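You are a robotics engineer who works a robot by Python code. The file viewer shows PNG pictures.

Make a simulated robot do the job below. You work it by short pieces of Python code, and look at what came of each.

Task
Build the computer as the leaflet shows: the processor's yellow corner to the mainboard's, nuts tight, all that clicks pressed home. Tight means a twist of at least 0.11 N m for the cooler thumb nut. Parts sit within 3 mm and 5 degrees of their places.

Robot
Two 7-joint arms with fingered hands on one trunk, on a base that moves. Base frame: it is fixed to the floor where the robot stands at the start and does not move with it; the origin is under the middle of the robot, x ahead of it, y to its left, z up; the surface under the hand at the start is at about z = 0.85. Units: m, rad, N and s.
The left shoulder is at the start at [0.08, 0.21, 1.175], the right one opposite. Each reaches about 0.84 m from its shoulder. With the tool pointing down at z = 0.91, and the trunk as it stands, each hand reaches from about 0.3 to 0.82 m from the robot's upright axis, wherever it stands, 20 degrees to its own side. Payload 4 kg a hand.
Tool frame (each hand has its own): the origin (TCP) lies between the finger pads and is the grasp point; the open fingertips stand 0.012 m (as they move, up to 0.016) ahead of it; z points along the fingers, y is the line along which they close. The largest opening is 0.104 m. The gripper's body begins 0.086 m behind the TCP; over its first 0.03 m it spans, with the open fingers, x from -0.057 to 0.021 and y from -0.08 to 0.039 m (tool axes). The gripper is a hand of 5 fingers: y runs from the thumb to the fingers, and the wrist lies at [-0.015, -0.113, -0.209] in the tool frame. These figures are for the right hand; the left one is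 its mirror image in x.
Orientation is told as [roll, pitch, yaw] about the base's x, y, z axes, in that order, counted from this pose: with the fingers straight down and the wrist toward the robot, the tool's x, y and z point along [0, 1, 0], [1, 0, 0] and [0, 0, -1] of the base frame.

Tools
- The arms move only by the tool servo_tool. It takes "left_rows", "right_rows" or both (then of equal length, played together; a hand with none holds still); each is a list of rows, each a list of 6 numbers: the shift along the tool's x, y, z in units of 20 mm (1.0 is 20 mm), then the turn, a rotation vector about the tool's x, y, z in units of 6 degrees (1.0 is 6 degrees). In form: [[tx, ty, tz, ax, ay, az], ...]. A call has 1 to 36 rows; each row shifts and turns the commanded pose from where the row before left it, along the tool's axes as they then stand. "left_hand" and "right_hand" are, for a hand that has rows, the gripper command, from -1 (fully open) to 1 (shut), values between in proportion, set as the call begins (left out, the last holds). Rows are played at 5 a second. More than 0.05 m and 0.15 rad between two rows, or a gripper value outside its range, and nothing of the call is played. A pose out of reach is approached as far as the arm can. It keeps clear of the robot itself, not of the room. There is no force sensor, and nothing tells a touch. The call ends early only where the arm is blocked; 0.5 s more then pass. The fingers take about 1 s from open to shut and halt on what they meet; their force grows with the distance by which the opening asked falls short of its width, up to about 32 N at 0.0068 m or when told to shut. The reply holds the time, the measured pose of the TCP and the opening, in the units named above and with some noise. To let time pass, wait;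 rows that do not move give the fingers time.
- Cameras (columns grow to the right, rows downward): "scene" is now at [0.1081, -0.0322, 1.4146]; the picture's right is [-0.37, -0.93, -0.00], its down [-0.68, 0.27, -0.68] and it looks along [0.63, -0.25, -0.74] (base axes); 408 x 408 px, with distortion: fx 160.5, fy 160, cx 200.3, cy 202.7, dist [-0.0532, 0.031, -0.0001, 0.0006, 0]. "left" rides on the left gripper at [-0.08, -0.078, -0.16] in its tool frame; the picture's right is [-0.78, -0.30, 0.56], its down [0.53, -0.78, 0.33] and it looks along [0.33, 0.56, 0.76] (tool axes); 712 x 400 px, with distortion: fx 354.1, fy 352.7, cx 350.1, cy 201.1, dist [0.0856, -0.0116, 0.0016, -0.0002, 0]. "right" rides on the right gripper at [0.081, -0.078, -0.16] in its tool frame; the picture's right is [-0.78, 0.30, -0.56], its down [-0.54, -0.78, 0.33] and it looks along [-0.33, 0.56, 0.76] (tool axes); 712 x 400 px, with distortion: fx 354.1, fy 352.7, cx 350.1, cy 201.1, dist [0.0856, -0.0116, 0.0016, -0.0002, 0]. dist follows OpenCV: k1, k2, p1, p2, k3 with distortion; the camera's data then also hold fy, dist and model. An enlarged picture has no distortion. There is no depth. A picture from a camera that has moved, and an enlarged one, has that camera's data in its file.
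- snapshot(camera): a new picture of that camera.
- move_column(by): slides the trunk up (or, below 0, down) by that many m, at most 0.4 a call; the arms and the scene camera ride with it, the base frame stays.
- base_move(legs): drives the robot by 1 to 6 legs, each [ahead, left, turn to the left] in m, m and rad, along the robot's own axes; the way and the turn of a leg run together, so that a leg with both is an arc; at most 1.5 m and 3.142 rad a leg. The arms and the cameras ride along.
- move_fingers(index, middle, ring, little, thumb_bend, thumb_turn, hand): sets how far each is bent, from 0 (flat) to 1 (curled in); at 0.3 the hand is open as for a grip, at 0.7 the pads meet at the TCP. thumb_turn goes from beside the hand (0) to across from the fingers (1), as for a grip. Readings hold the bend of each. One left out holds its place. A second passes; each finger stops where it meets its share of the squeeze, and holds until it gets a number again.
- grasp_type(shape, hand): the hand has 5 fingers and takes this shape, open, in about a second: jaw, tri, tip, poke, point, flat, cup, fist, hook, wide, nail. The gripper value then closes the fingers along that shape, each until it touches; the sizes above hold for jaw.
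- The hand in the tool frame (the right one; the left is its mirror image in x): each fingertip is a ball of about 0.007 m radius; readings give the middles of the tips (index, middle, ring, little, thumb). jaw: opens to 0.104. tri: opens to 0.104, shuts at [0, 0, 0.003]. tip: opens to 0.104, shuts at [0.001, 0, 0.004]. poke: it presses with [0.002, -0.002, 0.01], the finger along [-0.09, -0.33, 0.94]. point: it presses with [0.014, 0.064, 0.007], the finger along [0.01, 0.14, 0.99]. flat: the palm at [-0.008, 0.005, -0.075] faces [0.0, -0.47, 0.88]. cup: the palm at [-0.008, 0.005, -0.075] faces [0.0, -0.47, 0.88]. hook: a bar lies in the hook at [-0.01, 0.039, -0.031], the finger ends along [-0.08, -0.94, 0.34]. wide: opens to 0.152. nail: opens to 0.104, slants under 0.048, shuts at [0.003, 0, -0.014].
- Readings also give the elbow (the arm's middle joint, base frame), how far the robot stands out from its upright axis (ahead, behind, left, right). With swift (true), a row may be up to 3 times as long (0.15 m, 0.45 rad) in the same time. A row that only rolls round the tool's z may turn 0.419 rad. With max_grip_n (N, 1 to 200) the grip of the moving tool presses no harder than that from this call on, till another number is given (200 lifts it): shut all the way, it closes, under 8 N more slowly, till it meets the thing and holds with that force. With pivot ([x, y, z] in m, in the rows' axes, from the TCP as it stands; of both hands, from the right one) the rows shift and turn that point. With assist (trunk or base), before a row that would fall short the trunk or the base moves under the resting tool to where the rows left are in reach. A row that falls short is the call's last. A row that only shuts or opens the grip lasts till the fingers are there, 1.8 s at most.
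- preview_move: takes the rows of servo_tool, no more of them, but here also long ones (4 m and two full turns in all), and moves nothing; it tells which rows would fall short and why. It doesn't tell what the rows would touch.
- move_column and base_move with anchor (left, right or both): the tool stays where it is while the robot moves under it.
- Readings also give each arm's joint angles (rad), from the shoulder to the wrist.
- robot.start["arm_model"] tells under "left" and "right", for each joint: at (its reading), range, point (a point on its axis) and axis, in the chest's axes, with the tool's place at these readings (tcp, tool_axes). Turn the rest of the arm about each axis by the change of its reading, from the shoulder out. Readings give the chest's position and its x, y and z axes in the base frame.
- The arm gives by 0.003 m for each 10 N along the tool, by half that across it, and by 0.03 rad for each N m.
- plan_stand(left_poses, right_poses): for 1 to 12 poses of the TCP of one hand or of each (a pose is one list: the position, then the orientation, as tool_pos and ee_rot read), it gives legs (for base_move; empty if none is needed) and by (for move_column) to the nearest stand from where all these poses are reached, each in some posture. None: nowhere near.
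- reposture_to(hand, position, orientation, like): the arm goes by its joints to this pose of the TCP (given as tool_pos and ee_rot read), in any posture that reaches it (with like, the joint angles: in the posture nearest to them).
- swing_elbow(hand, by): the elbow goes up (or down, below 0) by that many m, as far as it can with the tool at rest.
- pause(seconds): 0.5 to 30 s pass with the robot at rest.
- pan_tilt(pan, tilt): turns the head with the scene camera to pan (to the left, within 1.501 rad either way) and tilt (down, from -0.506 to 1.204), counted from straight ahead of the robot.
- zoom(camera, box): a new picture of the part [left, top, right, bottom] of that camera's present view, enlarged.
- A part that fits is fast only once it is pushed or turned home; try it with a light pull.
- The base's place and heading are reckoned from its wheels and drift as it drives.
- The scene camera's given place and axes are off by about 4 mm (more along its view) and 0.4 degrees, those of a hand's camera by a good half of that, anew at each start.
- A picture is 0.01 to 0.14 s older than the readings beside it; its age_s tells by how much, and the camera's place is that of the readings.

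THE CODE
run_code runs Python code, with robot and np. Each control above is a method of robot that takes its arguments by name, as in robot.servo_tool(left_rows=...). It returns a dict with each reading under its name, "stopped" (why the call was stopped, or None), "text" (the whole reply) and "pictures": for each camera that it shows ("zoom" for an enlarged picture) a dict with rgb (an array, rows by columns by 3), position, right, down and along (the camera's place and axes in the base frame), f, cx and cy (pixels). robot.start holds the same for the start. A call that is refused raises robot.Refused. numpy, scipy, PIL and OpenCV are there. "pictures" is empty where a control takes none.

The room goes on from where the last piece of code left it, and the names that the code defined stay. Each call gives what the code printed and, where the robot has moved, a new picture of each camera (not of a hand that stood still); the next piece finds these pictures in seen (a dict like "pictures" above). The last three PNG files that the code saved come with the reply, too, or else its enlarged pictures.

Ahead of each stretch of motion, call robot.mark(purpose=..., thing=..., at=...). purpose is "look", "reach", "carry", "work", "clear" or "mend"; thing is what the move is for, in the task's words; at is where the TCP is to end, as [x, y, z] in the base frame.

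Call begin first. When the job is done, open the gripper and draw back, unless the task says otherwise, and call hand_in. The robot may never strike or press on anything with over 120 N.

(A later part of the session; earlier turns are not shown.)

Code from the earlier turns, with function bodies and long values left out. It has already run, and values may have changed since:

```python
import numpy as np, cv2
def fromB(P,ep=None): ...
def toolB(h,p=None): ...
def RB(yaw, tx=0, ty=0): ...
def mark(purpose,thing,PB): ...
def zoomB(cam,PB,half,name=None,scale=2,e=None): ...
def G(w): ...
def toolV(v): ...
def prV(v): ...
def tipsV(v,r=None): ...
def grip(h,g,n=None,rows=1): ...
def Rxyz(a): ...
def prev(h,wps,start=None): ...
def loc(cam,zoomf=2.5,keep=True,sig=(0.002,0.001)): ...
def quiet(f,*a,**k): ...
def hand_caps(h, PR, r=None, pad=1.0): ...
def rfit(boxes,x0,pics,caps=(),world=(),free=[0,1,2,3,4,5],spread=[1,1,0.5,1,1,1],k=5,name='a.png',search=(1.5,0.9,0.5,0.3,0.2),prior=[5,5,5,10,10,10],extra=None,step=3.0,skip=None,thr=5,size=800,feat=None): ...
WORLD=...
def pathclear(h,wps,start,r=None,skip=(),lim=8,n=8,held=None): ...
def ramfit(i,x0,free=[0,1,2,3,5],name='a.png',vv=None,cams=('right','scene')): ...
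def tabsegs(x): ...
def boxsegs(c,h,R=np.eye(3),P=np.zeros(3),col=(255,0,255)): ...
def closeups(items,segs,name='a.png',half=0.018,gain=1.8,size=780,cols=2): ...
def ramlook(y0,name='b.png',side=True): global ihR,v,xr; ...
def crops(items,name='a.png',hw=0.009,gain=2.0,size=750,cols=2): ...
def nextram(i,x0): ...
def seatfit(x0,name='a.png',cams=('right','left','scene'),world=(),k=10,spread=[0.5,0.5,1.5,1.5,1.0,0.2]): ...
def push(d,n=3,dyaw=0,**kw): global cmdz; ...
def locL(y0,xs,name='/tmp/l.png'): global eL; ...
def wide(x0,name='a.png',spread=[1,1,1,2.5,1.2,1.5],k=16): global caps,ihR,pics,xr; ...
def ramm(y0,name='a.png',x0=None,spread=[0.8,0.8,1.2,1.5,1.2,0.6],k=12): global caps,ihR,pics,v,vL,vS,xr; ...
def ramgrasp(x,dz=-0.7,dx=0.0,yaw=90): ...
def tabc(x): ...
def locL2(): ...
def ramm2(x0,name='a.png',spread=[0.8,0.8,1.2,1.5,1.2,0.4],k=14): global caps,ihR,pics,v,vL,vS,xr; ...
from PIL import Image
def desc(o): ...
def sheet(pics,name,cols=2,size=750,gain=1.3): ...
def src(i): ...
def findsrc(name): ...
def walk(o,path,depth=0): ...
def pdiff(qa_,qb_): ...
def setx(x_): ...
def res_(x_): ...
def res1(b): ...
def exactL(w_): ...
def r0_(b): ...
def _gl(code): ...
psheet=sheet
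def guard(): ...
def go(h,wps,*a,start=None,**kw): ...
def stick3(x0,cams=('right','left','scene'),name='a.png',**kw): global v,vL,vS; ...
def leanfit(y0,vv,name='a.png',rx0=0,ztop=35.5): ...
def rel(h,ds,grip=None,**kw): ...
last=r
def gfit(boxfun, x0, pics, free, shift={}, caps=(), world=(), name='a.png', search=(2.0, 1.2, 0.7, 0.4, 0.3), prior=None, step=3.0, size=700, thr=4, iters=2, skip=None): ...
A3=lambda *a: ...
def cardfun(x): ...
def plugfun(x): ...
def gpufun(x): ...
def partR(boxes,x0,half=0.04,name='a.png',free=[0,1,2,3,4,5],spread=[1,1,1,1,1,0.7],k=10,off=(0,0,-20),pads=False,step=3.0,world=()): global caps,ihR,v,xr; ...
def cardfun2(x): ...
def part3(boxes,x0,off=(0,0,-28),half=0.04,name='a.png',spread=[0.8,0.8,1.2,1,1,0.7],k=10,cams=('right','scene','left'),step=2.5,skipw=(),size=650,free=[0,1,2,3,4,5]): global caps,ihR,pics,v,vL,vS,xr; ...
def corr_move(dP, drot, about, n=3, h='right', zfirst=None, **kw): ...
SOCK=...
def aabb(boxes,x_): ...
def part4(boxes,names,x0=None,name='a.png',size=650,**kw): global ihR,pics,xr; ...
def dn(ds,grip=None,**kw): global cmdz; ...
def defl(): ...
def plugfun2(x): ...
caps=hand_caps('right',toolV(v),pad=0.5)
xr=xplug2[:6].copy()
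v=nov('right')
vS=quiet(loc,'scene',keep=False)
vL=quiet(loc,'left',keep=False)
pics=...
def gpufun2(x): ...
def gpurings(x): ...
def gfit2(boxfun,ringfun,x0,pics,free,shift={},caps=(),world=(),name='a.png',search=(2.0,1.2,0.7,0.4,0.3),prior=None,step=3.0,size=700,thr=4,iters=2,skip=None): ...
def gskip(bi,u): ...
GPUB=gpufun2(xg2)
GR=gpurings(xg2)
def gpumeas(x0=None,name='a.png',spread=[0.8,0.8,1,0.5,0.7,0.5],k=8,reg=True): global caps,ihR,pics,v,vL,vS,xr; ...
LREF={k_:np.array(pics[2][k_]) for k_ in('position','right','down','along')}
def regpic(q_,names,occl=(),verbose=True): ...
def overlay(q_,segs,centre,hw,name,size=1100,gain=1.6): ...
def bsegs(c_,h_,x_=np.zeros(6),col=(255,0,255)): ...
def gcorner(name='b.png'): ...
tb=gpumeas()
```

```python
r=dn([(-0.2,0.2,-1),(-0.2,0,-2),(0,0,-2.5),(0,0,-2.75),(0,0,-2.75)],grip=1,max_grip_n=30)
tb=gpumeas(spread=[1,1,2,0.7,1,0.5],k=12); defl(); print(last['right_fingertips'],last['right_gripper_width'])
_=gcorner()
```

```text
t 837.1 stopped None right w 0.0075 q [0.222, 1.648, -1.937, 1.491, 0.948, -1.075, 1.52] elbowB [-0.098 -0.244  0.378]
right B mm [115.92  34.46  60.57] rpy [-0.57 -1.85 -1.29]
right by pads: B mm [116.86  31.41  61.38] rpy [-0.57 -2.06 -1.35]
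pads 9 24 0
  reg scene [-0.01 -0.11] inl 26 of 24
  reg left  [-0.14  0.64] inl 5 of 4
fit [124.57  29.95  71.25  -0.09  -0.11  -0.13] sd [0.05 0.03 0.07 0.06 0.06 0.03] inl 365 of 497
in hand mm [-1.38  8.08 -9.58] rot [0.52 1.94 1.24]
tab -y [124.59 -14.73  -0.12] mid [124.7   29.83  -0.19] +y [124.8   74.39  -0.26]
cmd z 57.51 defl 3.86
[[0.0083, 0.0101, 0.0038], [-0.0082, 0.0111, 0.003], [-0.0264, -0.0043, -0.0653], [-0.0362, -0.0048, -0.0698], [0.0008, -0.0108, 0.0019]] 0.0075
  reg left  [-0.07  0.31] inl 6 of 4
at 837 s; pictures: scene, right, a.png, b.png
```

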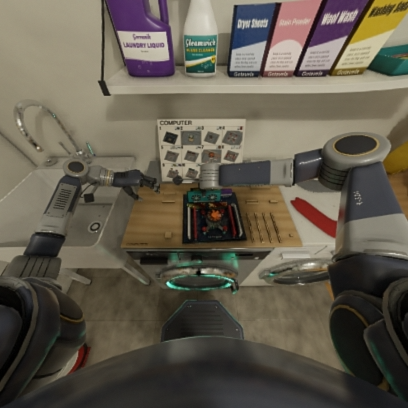

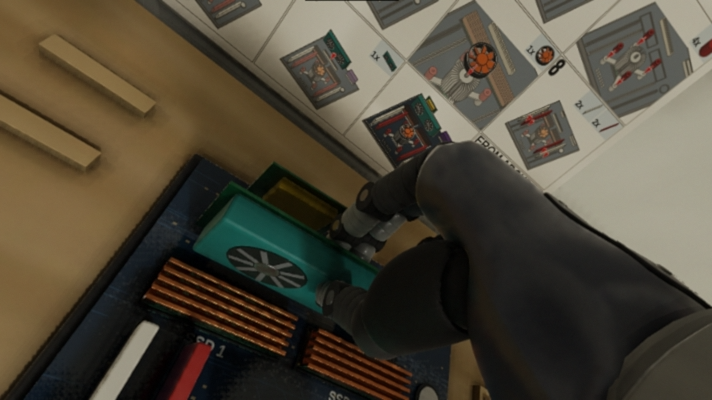

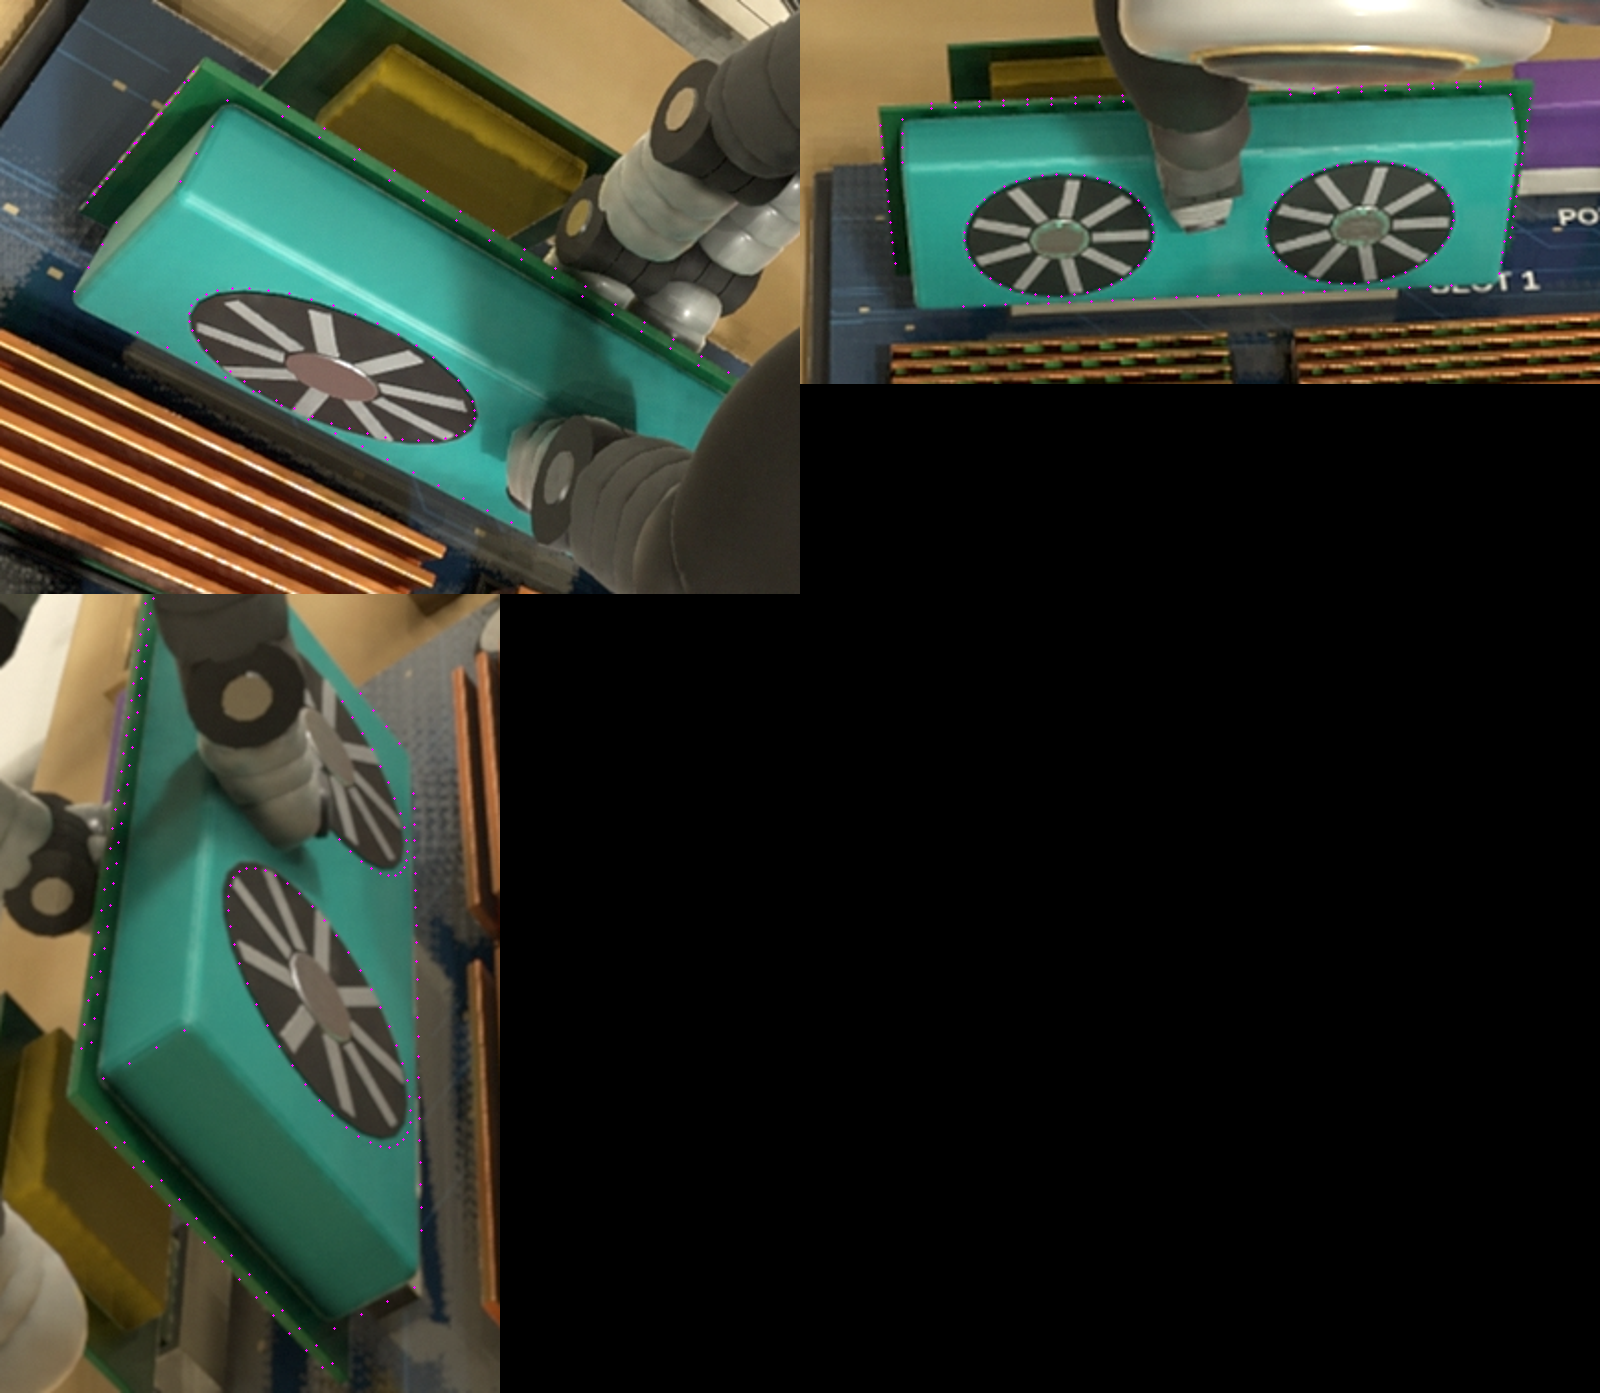

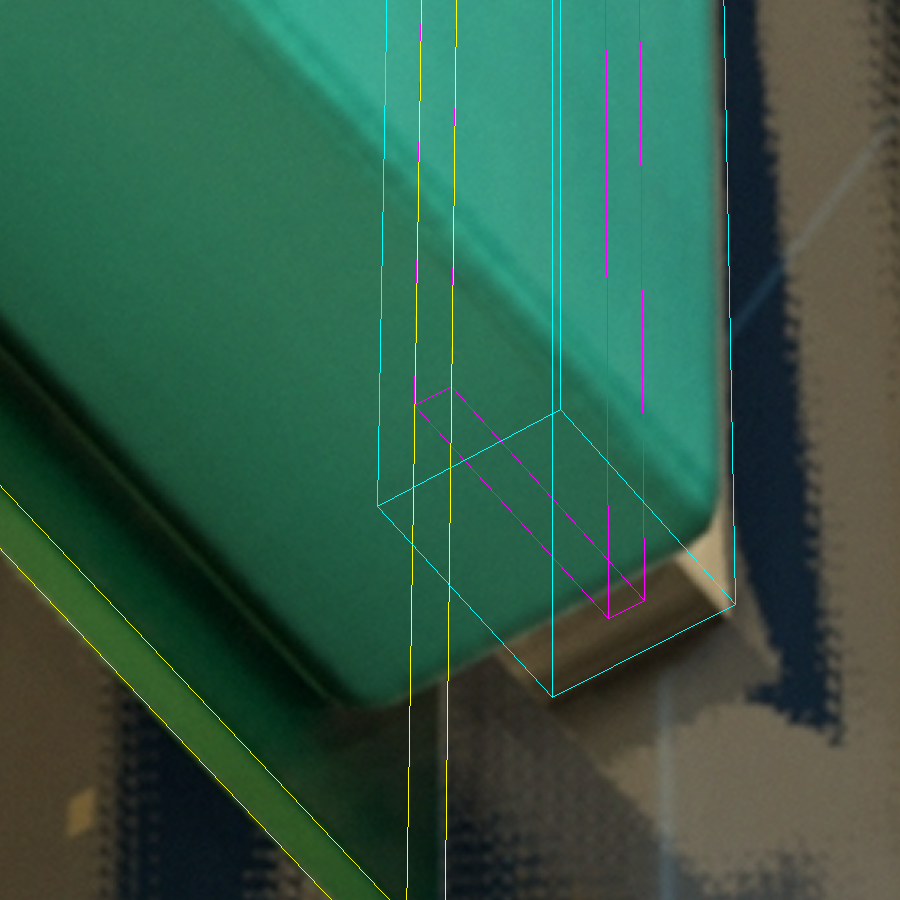

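```python
_regpic2=regpic
def regpic(q_,names,occl=(),verbose=True):
    if q_['cam']=='left' and names==['slot1']:
        q2=dict(q_); q2.update(LREF); q2['position']=LREF['position']+LOFF; return q2
    return _regpic2(q_,names,occl,verbose)
d_=A3(*SOCK['slot1'][0])-LREF['position']*1e3; d_/=np.linalg.norm(d_); e1_=np.cross(d_,[0,0,1.]); e1_/=np.linalg.norm(e1_); LOFF=-(-0.15*e1_+0.03*np.cross(d_,e1_))*1e-3
tb=gpumeas(xr+[-0.5,0,0.6,0,0,0],name=None)
BX=[376,176,432,216]
za_=robot.zoom(camera='left',box=[350,178,469,245])['pictures']['zoom']
r=dn([(0,0,-2.7),(0,0,-2.7),(0,0,-2.4)])
tb=gpumeas(xr); defl()
zb_=robot.zoom(camera='left',box=[350,178,469,245])['pictures']['zoom']
psheet([za_,zb_],'b.png',cols=1,size=1300,gain=2.0)
```

```text
right by pads: B mm [116.86  31.41  61.37] rpy [-0.57 -2.06 -1.36]
pads 9 24 3
  reg scene [-0.01 -0.12] inl 26 of 24
fit [124.53  30.09  71.57  -0.24   0.29  -0.17] sd [0.06 0.04 0.06 0.05 0.07 0.04] inl 426 of 496
in hand mm [-1.24  8.06 -9.91] rot [0.37 2.34 1.21]
tab -y [124.04 -14.77   0.32] mid [124.17  29.78   0.13] +y [124.3   74.34  -0.05]
t 838.1 stopped None right w 0.0093 q [0.216, 1.639, -1.936, 1.485, 0.934, -1.07, 1.524] elbowB [-0.097 -0.244  0.374]
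right B mm [114.54  36.57  61.06] rpy [-0.26 -2.35 -1.02]
right by pads: B mm [116.84  31.53  60.24] rpy [-0.5  -2.44 -1.41]
pads 9 24 0
  reg scene [-0.01 -0.11] inl 26 of 24
fit [124.21  29.84  71.27  -0.07   0.3   -0.09] sd [0.07 0.04 0.08 0.06 0.06 0.05] inl 352 of 497
in hand mm [ -1.61   7.88 -10.69] rot [0.49 2.73 1.35]
tab -y [123.77 -14.81  -0.12] mid [123.83  29.75  -0.17] +y [123.9   74.31  -0.22]
cmd z 49.71 defl 10.52
at 838 s; pictures: scene, right, a.png, b.png
```

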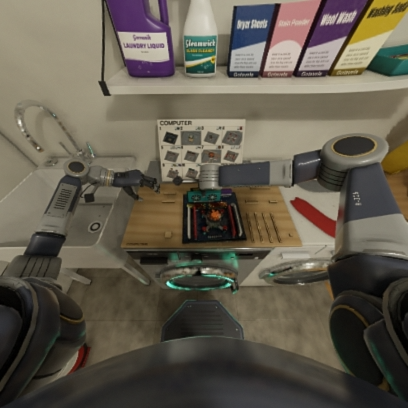

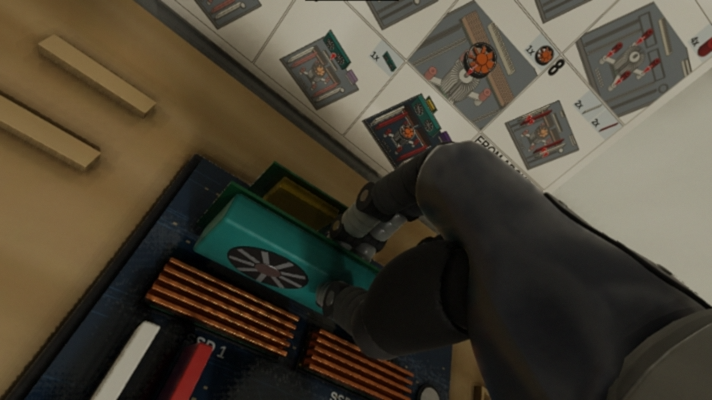

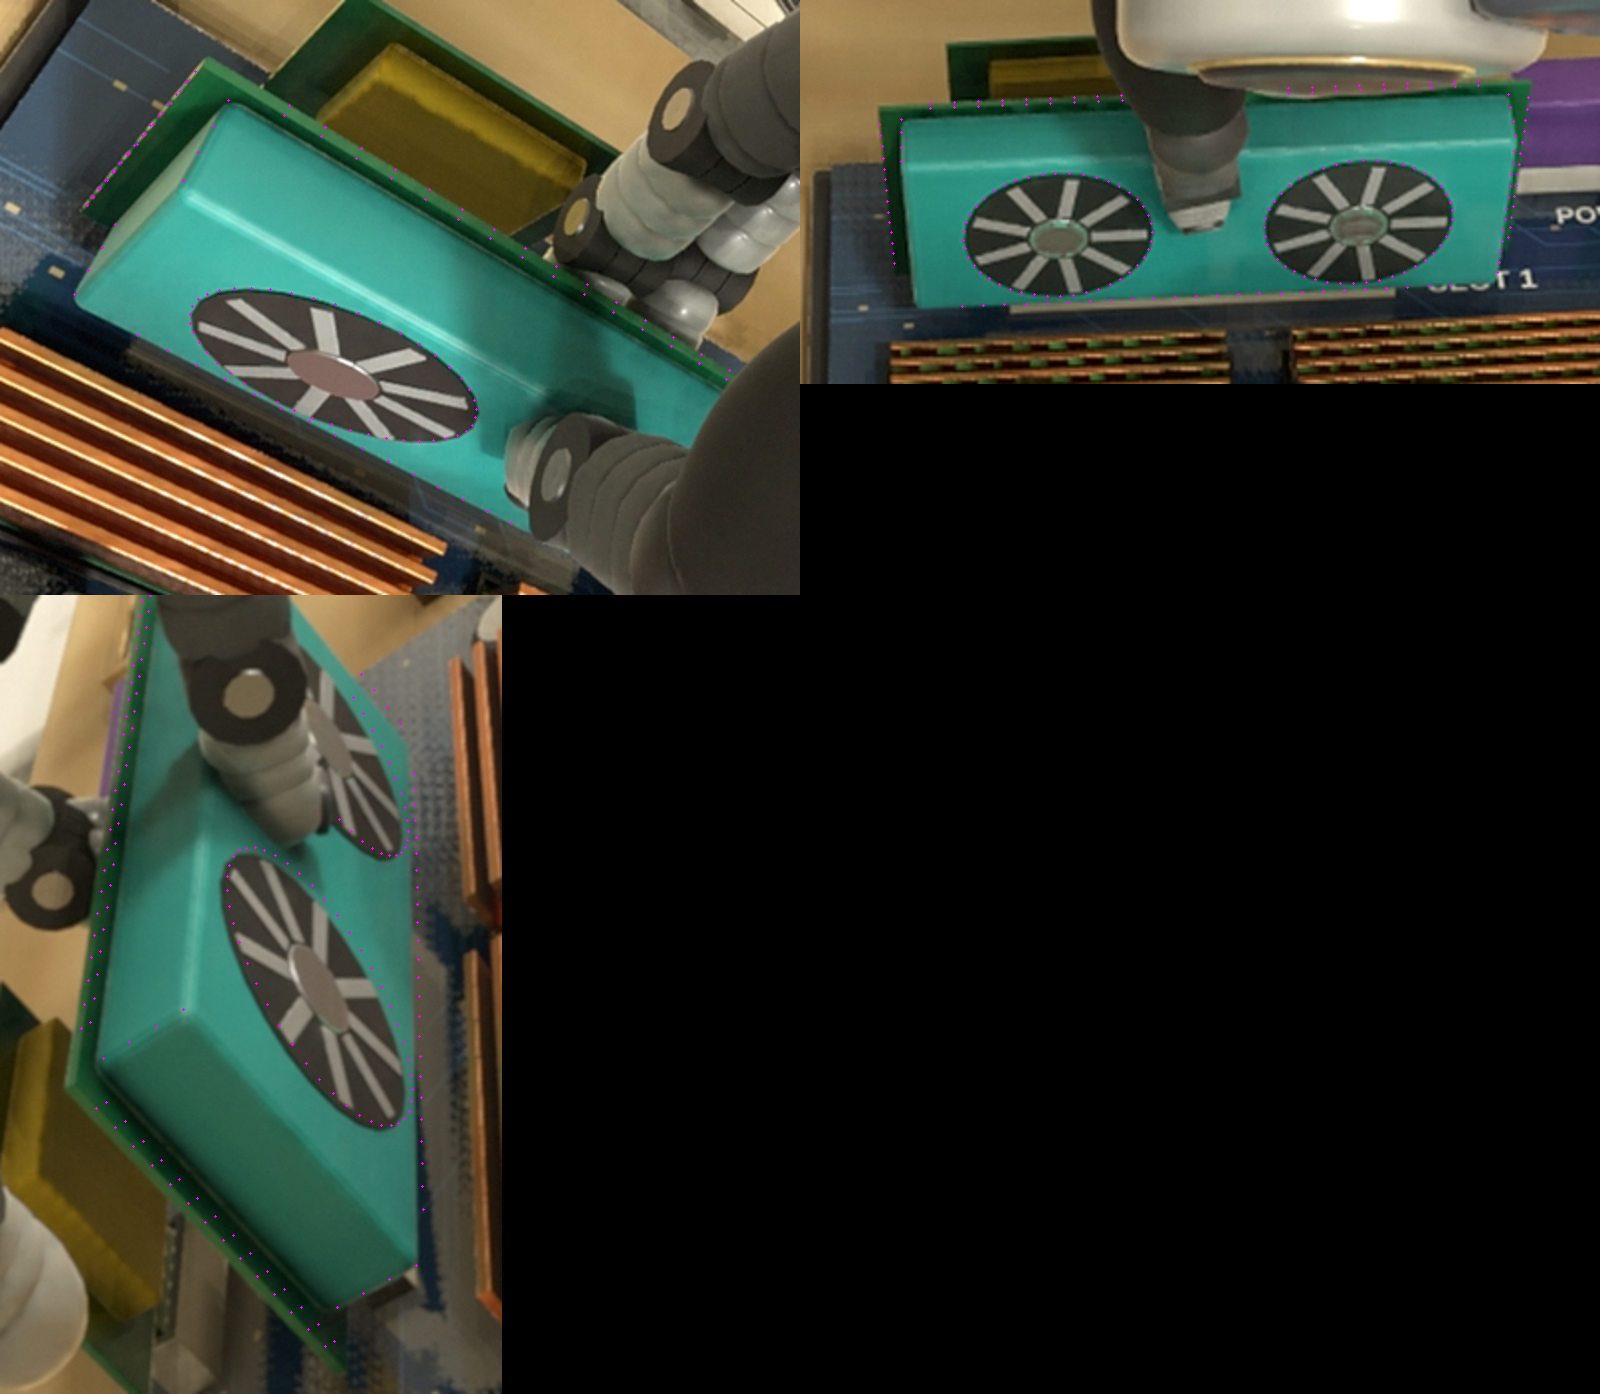

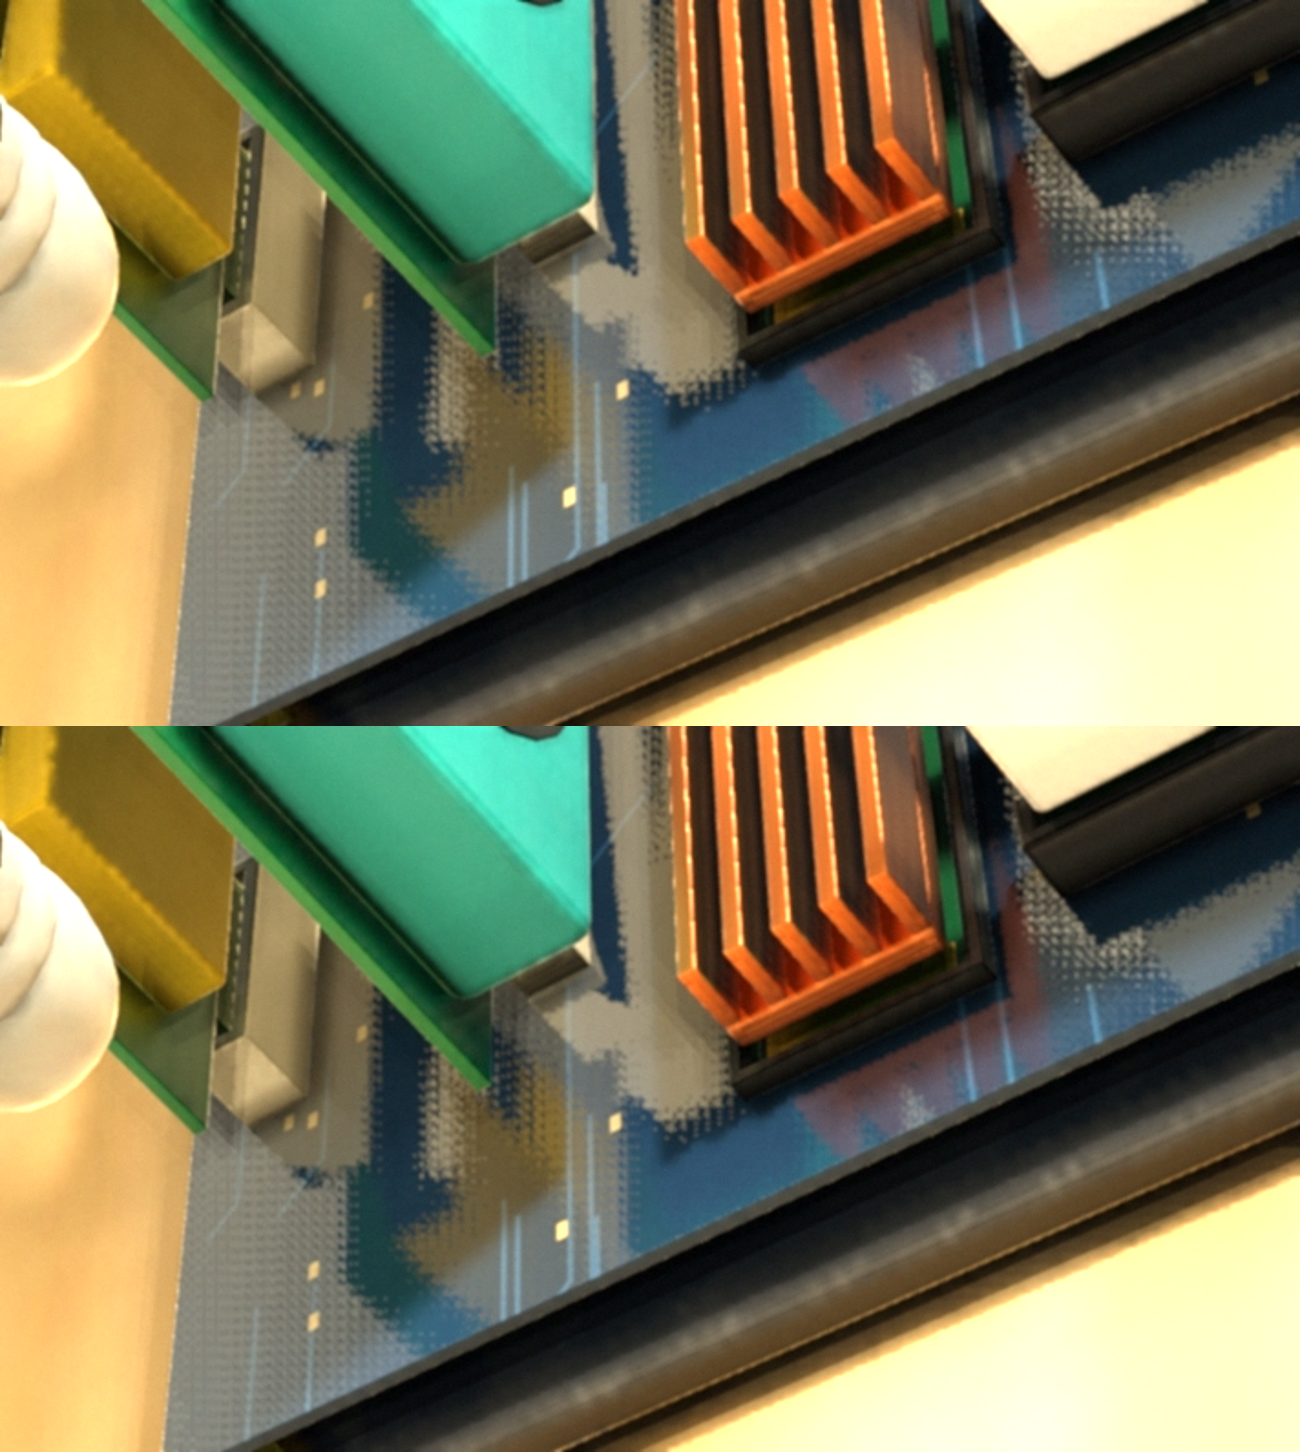

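```python
r=dn([(0,0,4.5),(0,0,4.5),(0,0,3),(0,0,2.0)])
def gpumeas2(x0,name='a.png'):
    # right and head cameras only
    global v,vS,vL,xr,pics,caps
    v=quiet(loc,'right',keep=False); prV(v); vS=quiet(loc,'scene',keep=False); vL=quiet(loc,'left',keep=False); c_=x0[:3]+[-8,0,-42]; print(v['n'],vS['n'],vL['n'])
    pics=[zoomB('right',(c_+[0,25,0])*1e-3,0.06,None,2,e=v['e']),zoomB('scene',c_*1e-3,0.08,None,2,e=vS['e'])]
    caps=hand_caps('right',toolV(v))
    def sk(l):
        c2,h2=GPUB[1]; u=(l-c2)/h2
        return np.all(np.abs(u)<1.001) and np.sum(np.abs(np.abs(u).min(0)-1)<1e-6)>=2 and gskip(1,u)
    xr=rfit(GPUB,x0,pics,caps,[(np.array(SOCK['slot1'][0]),np.array(SOCK['slot1'][1]))],spread=[0.5,0.5,0.7,0.3,0.5,0.3],k=8,name=name,step=4,size=750,extra=lambda cl:GR,skip=sk)
gpumeas2(xr); defl()
zc_=robot.zoom(camera='left',box=[350,178,469,245])['pictures']['zoom']
def relshift(a_,b_):
    # shift of the card's corner less the shift of the board, in px of the enlarged picture
    g=lambda p_:cv2.cvtColor(p_['rgb'],cv2.COLOR_RGB2GRAY).astype(np.float32); A_,B_=g(a_),g(b_); out=[]
    for (x0,y0,x1,y1) in ((235,60,335,125),(370,60,550,200)):
        m_=cv2.matchTemplate(B_,A_[y0:y1,x0:x1],cv2.TM_CCOEFF_NORMED); j,i=np.unravel_index(m_.argmax(),m_.shape)
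        sx=0.5*(m_[j,i-1]-m_[j,i+1])/(m_[j,i-1]-2*m_[j,i]+m_[j,i+1]); sy=0.5*(m_[j-1,i]-m_[j+1,i])/(m_[j-1,i]-2*m_[j,i]+m_[j+1,i]); out.append(A3(i+sx-x0,j+sy-y0))
    return np.round((out[0]-out[1])*390/a_['f'],2)
print('mm: 13N->35N',relshift(za_,zb_),' 35N->pull',relshift(zb_,zc_))
```

```text
t 839.0 stopped None right w 0.009 q [0.223, 1.646, -1.925, 1.497, 0.946, -1.077, 1.511] elbowB [-0.098 -0.244  0.372]
right B mm [114.17  38.83  61.59] rpy [-0.3  -1.57 -0.73]
right by pads: B mm [116.6   35.9   61.16] rpy [-0.35 -1.89 -0.7 ]
10 24 0
fit [123.81  29.9   71.93  -0.01   0.2   -0.07] sd [0.07 0.04 0.1  0.07 0.06 0.05] inl 298 of 317
cmd z 63.71 defl -2.55
mm: 13N->35N [0.2  0.12]  35N->pull [-0.17  0.03]
at 839 s; pictures: scene, a.png
```

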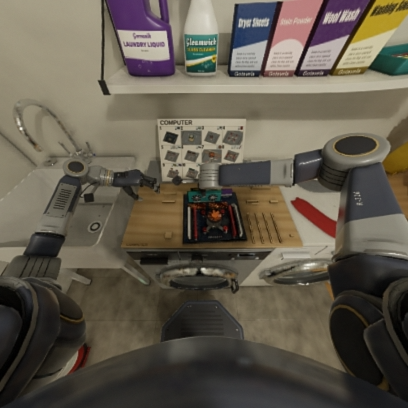

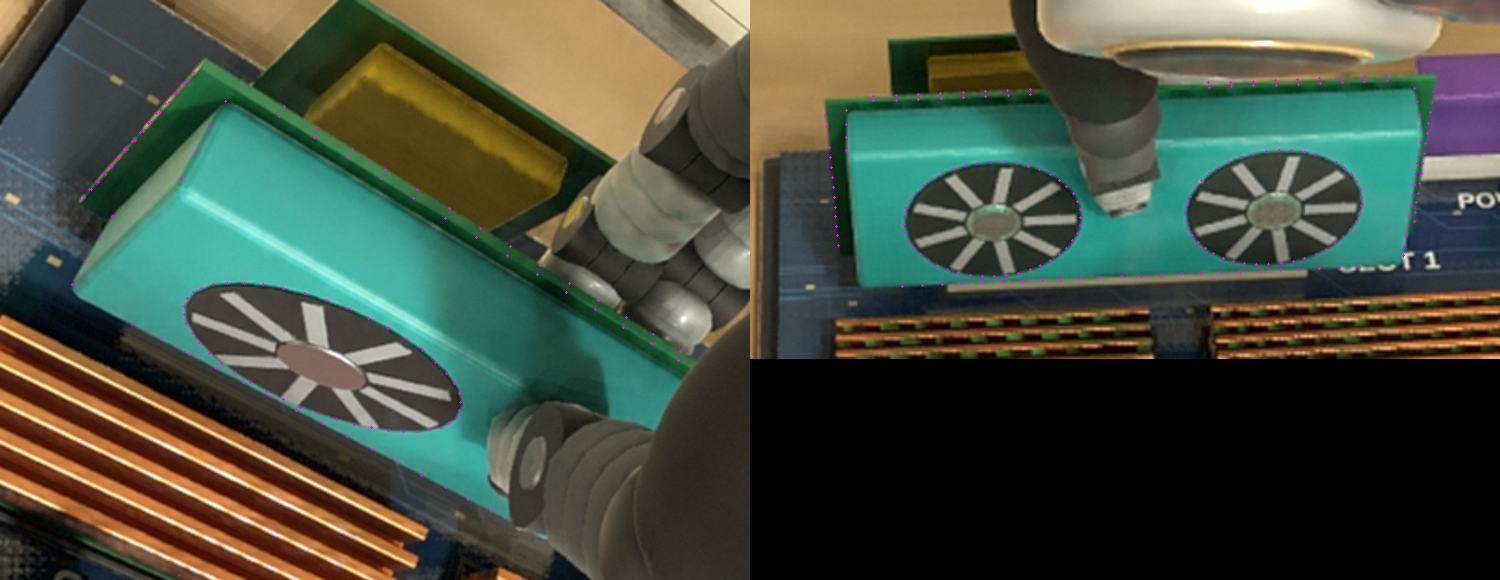

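```python
print('scene e',np.round(vS['e']*1e3,1),last['right_fingertips'])
mark('clear','graphics card',toolV(v)[0]+[0,0,0.06])
r=dn([(0,0,-2),(0,0,-2)]); r=grip('right',G(0.034))
gpumeas2(xr); defl(); print('scene e',np.round(vS['e']*1e3,1)); XG=xr.copy()
zd_=robot.zoom(camera='left',box=[350,178,469,245])['pictures']['zoom']; print('35N->free',relshift(zb_,zd_))
print('tips in part frame',np.round((tipsV(v)[[0,1,4]]-xr[:3])@Rxyz(xr[3:6]),1).tolist())
```

```text
scene e [ 0.6 -0.   0.6  0.  -0.3  0.4] [[0.0017, 0.0094, 0.0045], [-0.0149, 0.0124, 0.004], [-0.0264, -0.0043, -0.0653], [-0.0362, -0.0048, -0.0698], [-0.0029, -0.0121, 0.002]]
t 839.7 stopped None right w 0.009 q [0.223, 1.642, -1.925, 1.496, 0.941, -1.075, 1.511] elbowB [-0.096 -0.245  0.374]
right B mm [115.55  39.09  61.5 ] rpy [-0.27 -1.89 -0.6 ]
t 841.2 stopped None right w 0.0355 q [0.222, 1.641, -1.925, 1.491, 0.944, -1.086, 1.515] elbowB [-0.096 -0.245  0.374]
right B mm [114.37  35.12  60.06] rpy [-0.5  -1.63 -1.29]
   tips [0.0074, 0.0235, 0.0034] [-0.0094, 0.0245, 0.0051] [-0.0004, -0.0257, 0.0017]
right by pads: B mm [116.51  32.59  60.49] rpy [-0.58 -1.84 -1.35]
9 24 4
fit [123.98  29.82  71.75   0.12   0.24   0.04] sd [0.06 0.04 0.09 0.07 0.06 0.05] inl 309 of 324
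cmd z 59.71 defl 0.78
scene e [ 0.5 -0.   0.5 -0.  -0.6  1.1]
35N->free [-0.09  0.06]
tips in part frame [[16.4, 9.5, -13.9], [17.0, -7.3, -15.4], [-33.0, 3.0, -13.9]]
at 841 s; pictures: scene, right, a.png
```

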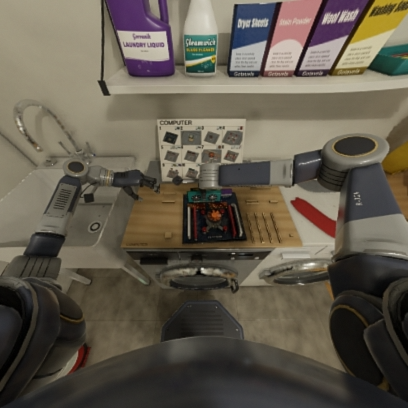

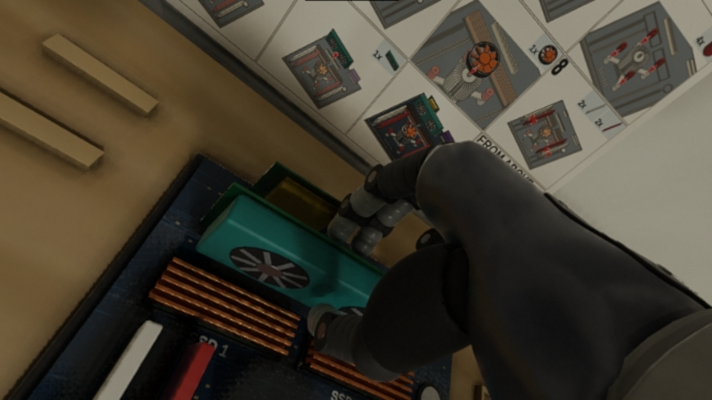

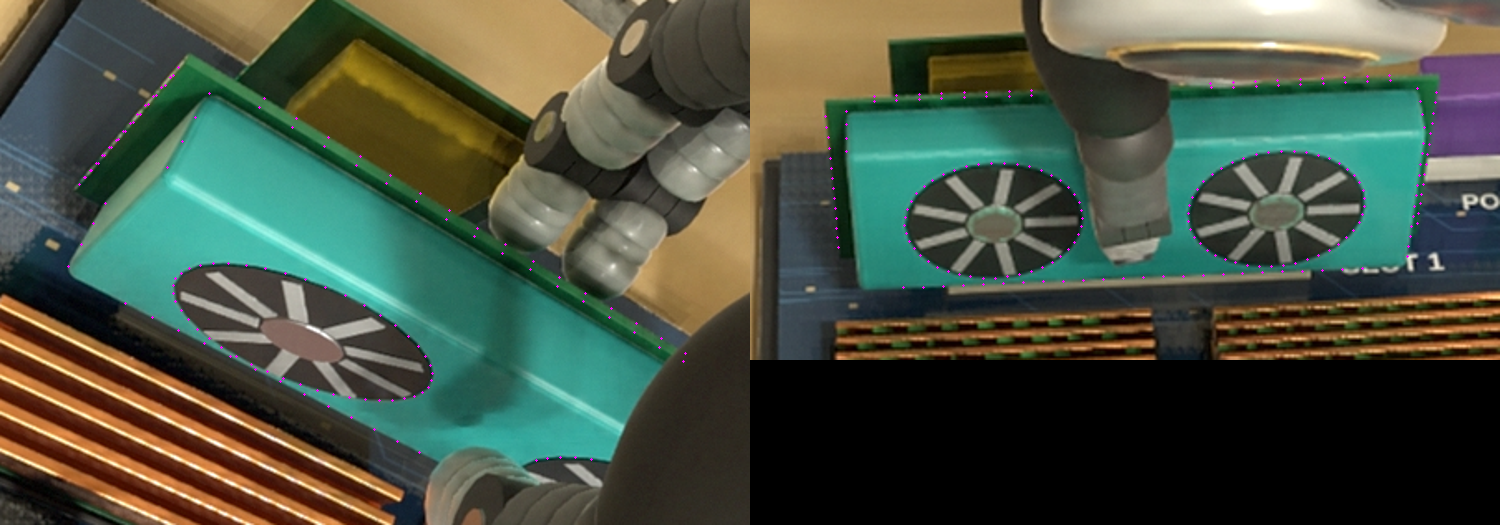

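```python
import inspect
WORLD['gpuS']=(A3(116.2,29.9,42),A3(8.8,75,30),0.0)
print(WORLD['cardS'],WORLD['gpuh'],WORLD['leaflet'])
P0,R0_=toolV(v)
prV(v)
print(toolB('right'))
wps=[(P0+A3(0,0,0.05),R0_),(A3(0.085,-0.04,0.150),RB(-1,0,0)),(A3(0.04,-0.17,0.17),RB(0,0,0))]
pathclear('right',wps,(P0,R0_),lim=12)
print(prev('right',wps,start=(P0,R0_)))
print(fromB(A3(0.04,-0.17,0.17)), fromB(A3(0,0,0)))
```

```text
(array([156.3,  59.8,  33.5]), array([ 4.4, 30. , 21.5]), 0.0) (array([ 199.5, -261.5,  -10.5]), array([ 7.3, 50. ,  5.5]), -2.85) (array([300.,  60.,  40.]), array([ 15., 170.,  56.]), 0.0)
right by pads: B mm [116.51  32.59  60.49] rpy [-0.58 -1.84 -1.35]
(array([0.1144, 0.0351, 0.0601]), array([[ 0.0228,  0.9993,  0.0283],
       [ 0.9997, -0.0225, -0.0094],
       [-0.0087,  0.0285, -0.9996]]))
    (4.5, 'cardS:idx_tip', [117.0, 33.0, 60.0])
    (8.0, 'gpuS:idx_tip', [117.0, 33.0, 60.0])
every row is in reach
[ 0.5056 -0.4049  1.047 ] [ 0.5126 -0.2305  0.8769]
at 841 s; pictures: scene
```

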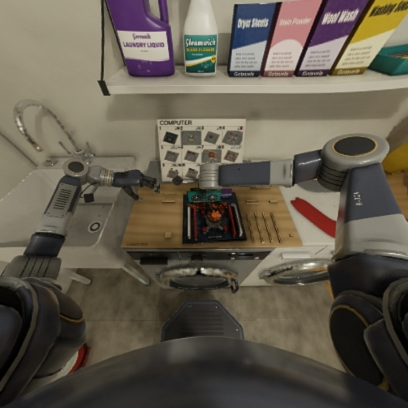

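```python
Pend=A3(0.04,-0.15,0.135)
mark('clear','graphics card',Pend)
r=rel('right',[A3(0,0,8),A3(0,0,14),A3(0,0,16),A3(0,0,14)])
Pn,Rn=toolB('right'); print(Pn)
wps=[(A3(0.095,-0.02,0.130),Rn),(Pend,Rn)]
pathclear('right',wps,(Pn,Rn),lim=12)
r=go('right',wps,grip=-1)
print(toolB('right')[0], r['stopped'])
```

```text
t 842.5 stopped None right w 0.0352 q [0.243, 1.742, -1.85, 1.518, 1.059, -1.14, 1.443] elbowB [-0.101 -0.251  0.408]
right B mm [114.54  36.14 113.16] rpy [-0.57 -1.64 -1.36]
[0.1145 0.0361 0.1132]
t 844.7 stopped None right w 0.1027 q [0.99, 1.719, -1.696, 1.984, 1.028, -1.059, 1.168] elbowB [-0.248 -0.413  0.396]
right B mm [  38.07 -153.4   134.82] rpy [-0.47 -1.79 -1.27]
[ 0.0381 -0.1534  0.1348] None
at 845 s; pictures: scene, right
```

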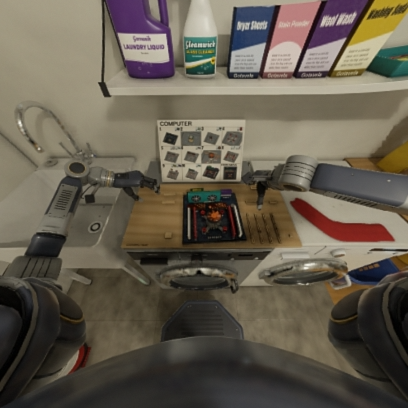

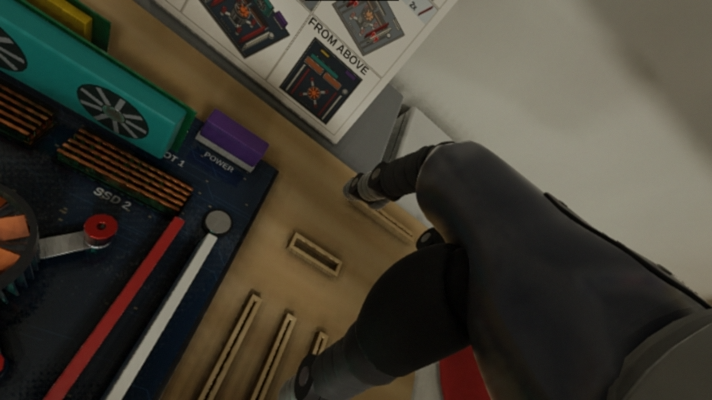

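```python
vS=loc('scene'); v=loc('right'); vL=loc('left')
z1=robot.zoom(camera='scene',box=[178,180,250,252])['pictures']['zoom']
Image.fromarray(np.clip(z1['rgb'].astype(float)*1.6,0,255).astype(np.uint8)).resize((1200,1200),Image.BICUBIC).save('a.png')
z2=robot.zoom(camera='scene',box=[156,104,248,196])['pictures']['zoom']
Image.fromarray(z2['rgb']).resize((1400,1400),Image.BICUBIC).save('b.png')
pl=robot.snapshot(camera='left')['pictures']['left']
Image.fromarray(np.clip(pl['rgb'].astype(float)*1.5,0,255).astype(np.uint8)).resize((1424,800),Image.BICUBIC).save('c.png')
print(z1['rgb'].shape)
```

```text
scene pads 24 rms 0.38 e [ 0.5  -0.15  0.36 -0.15 -0.44  0.99]
right pads 13 rms 0.62 e [-0.65  0.01  0.58  1.59 -1.32  1.88]
left pads 3 (pose from readings)
(408, 408, 3)
at 845 s; pictures: a.png, b.png, c.png
```

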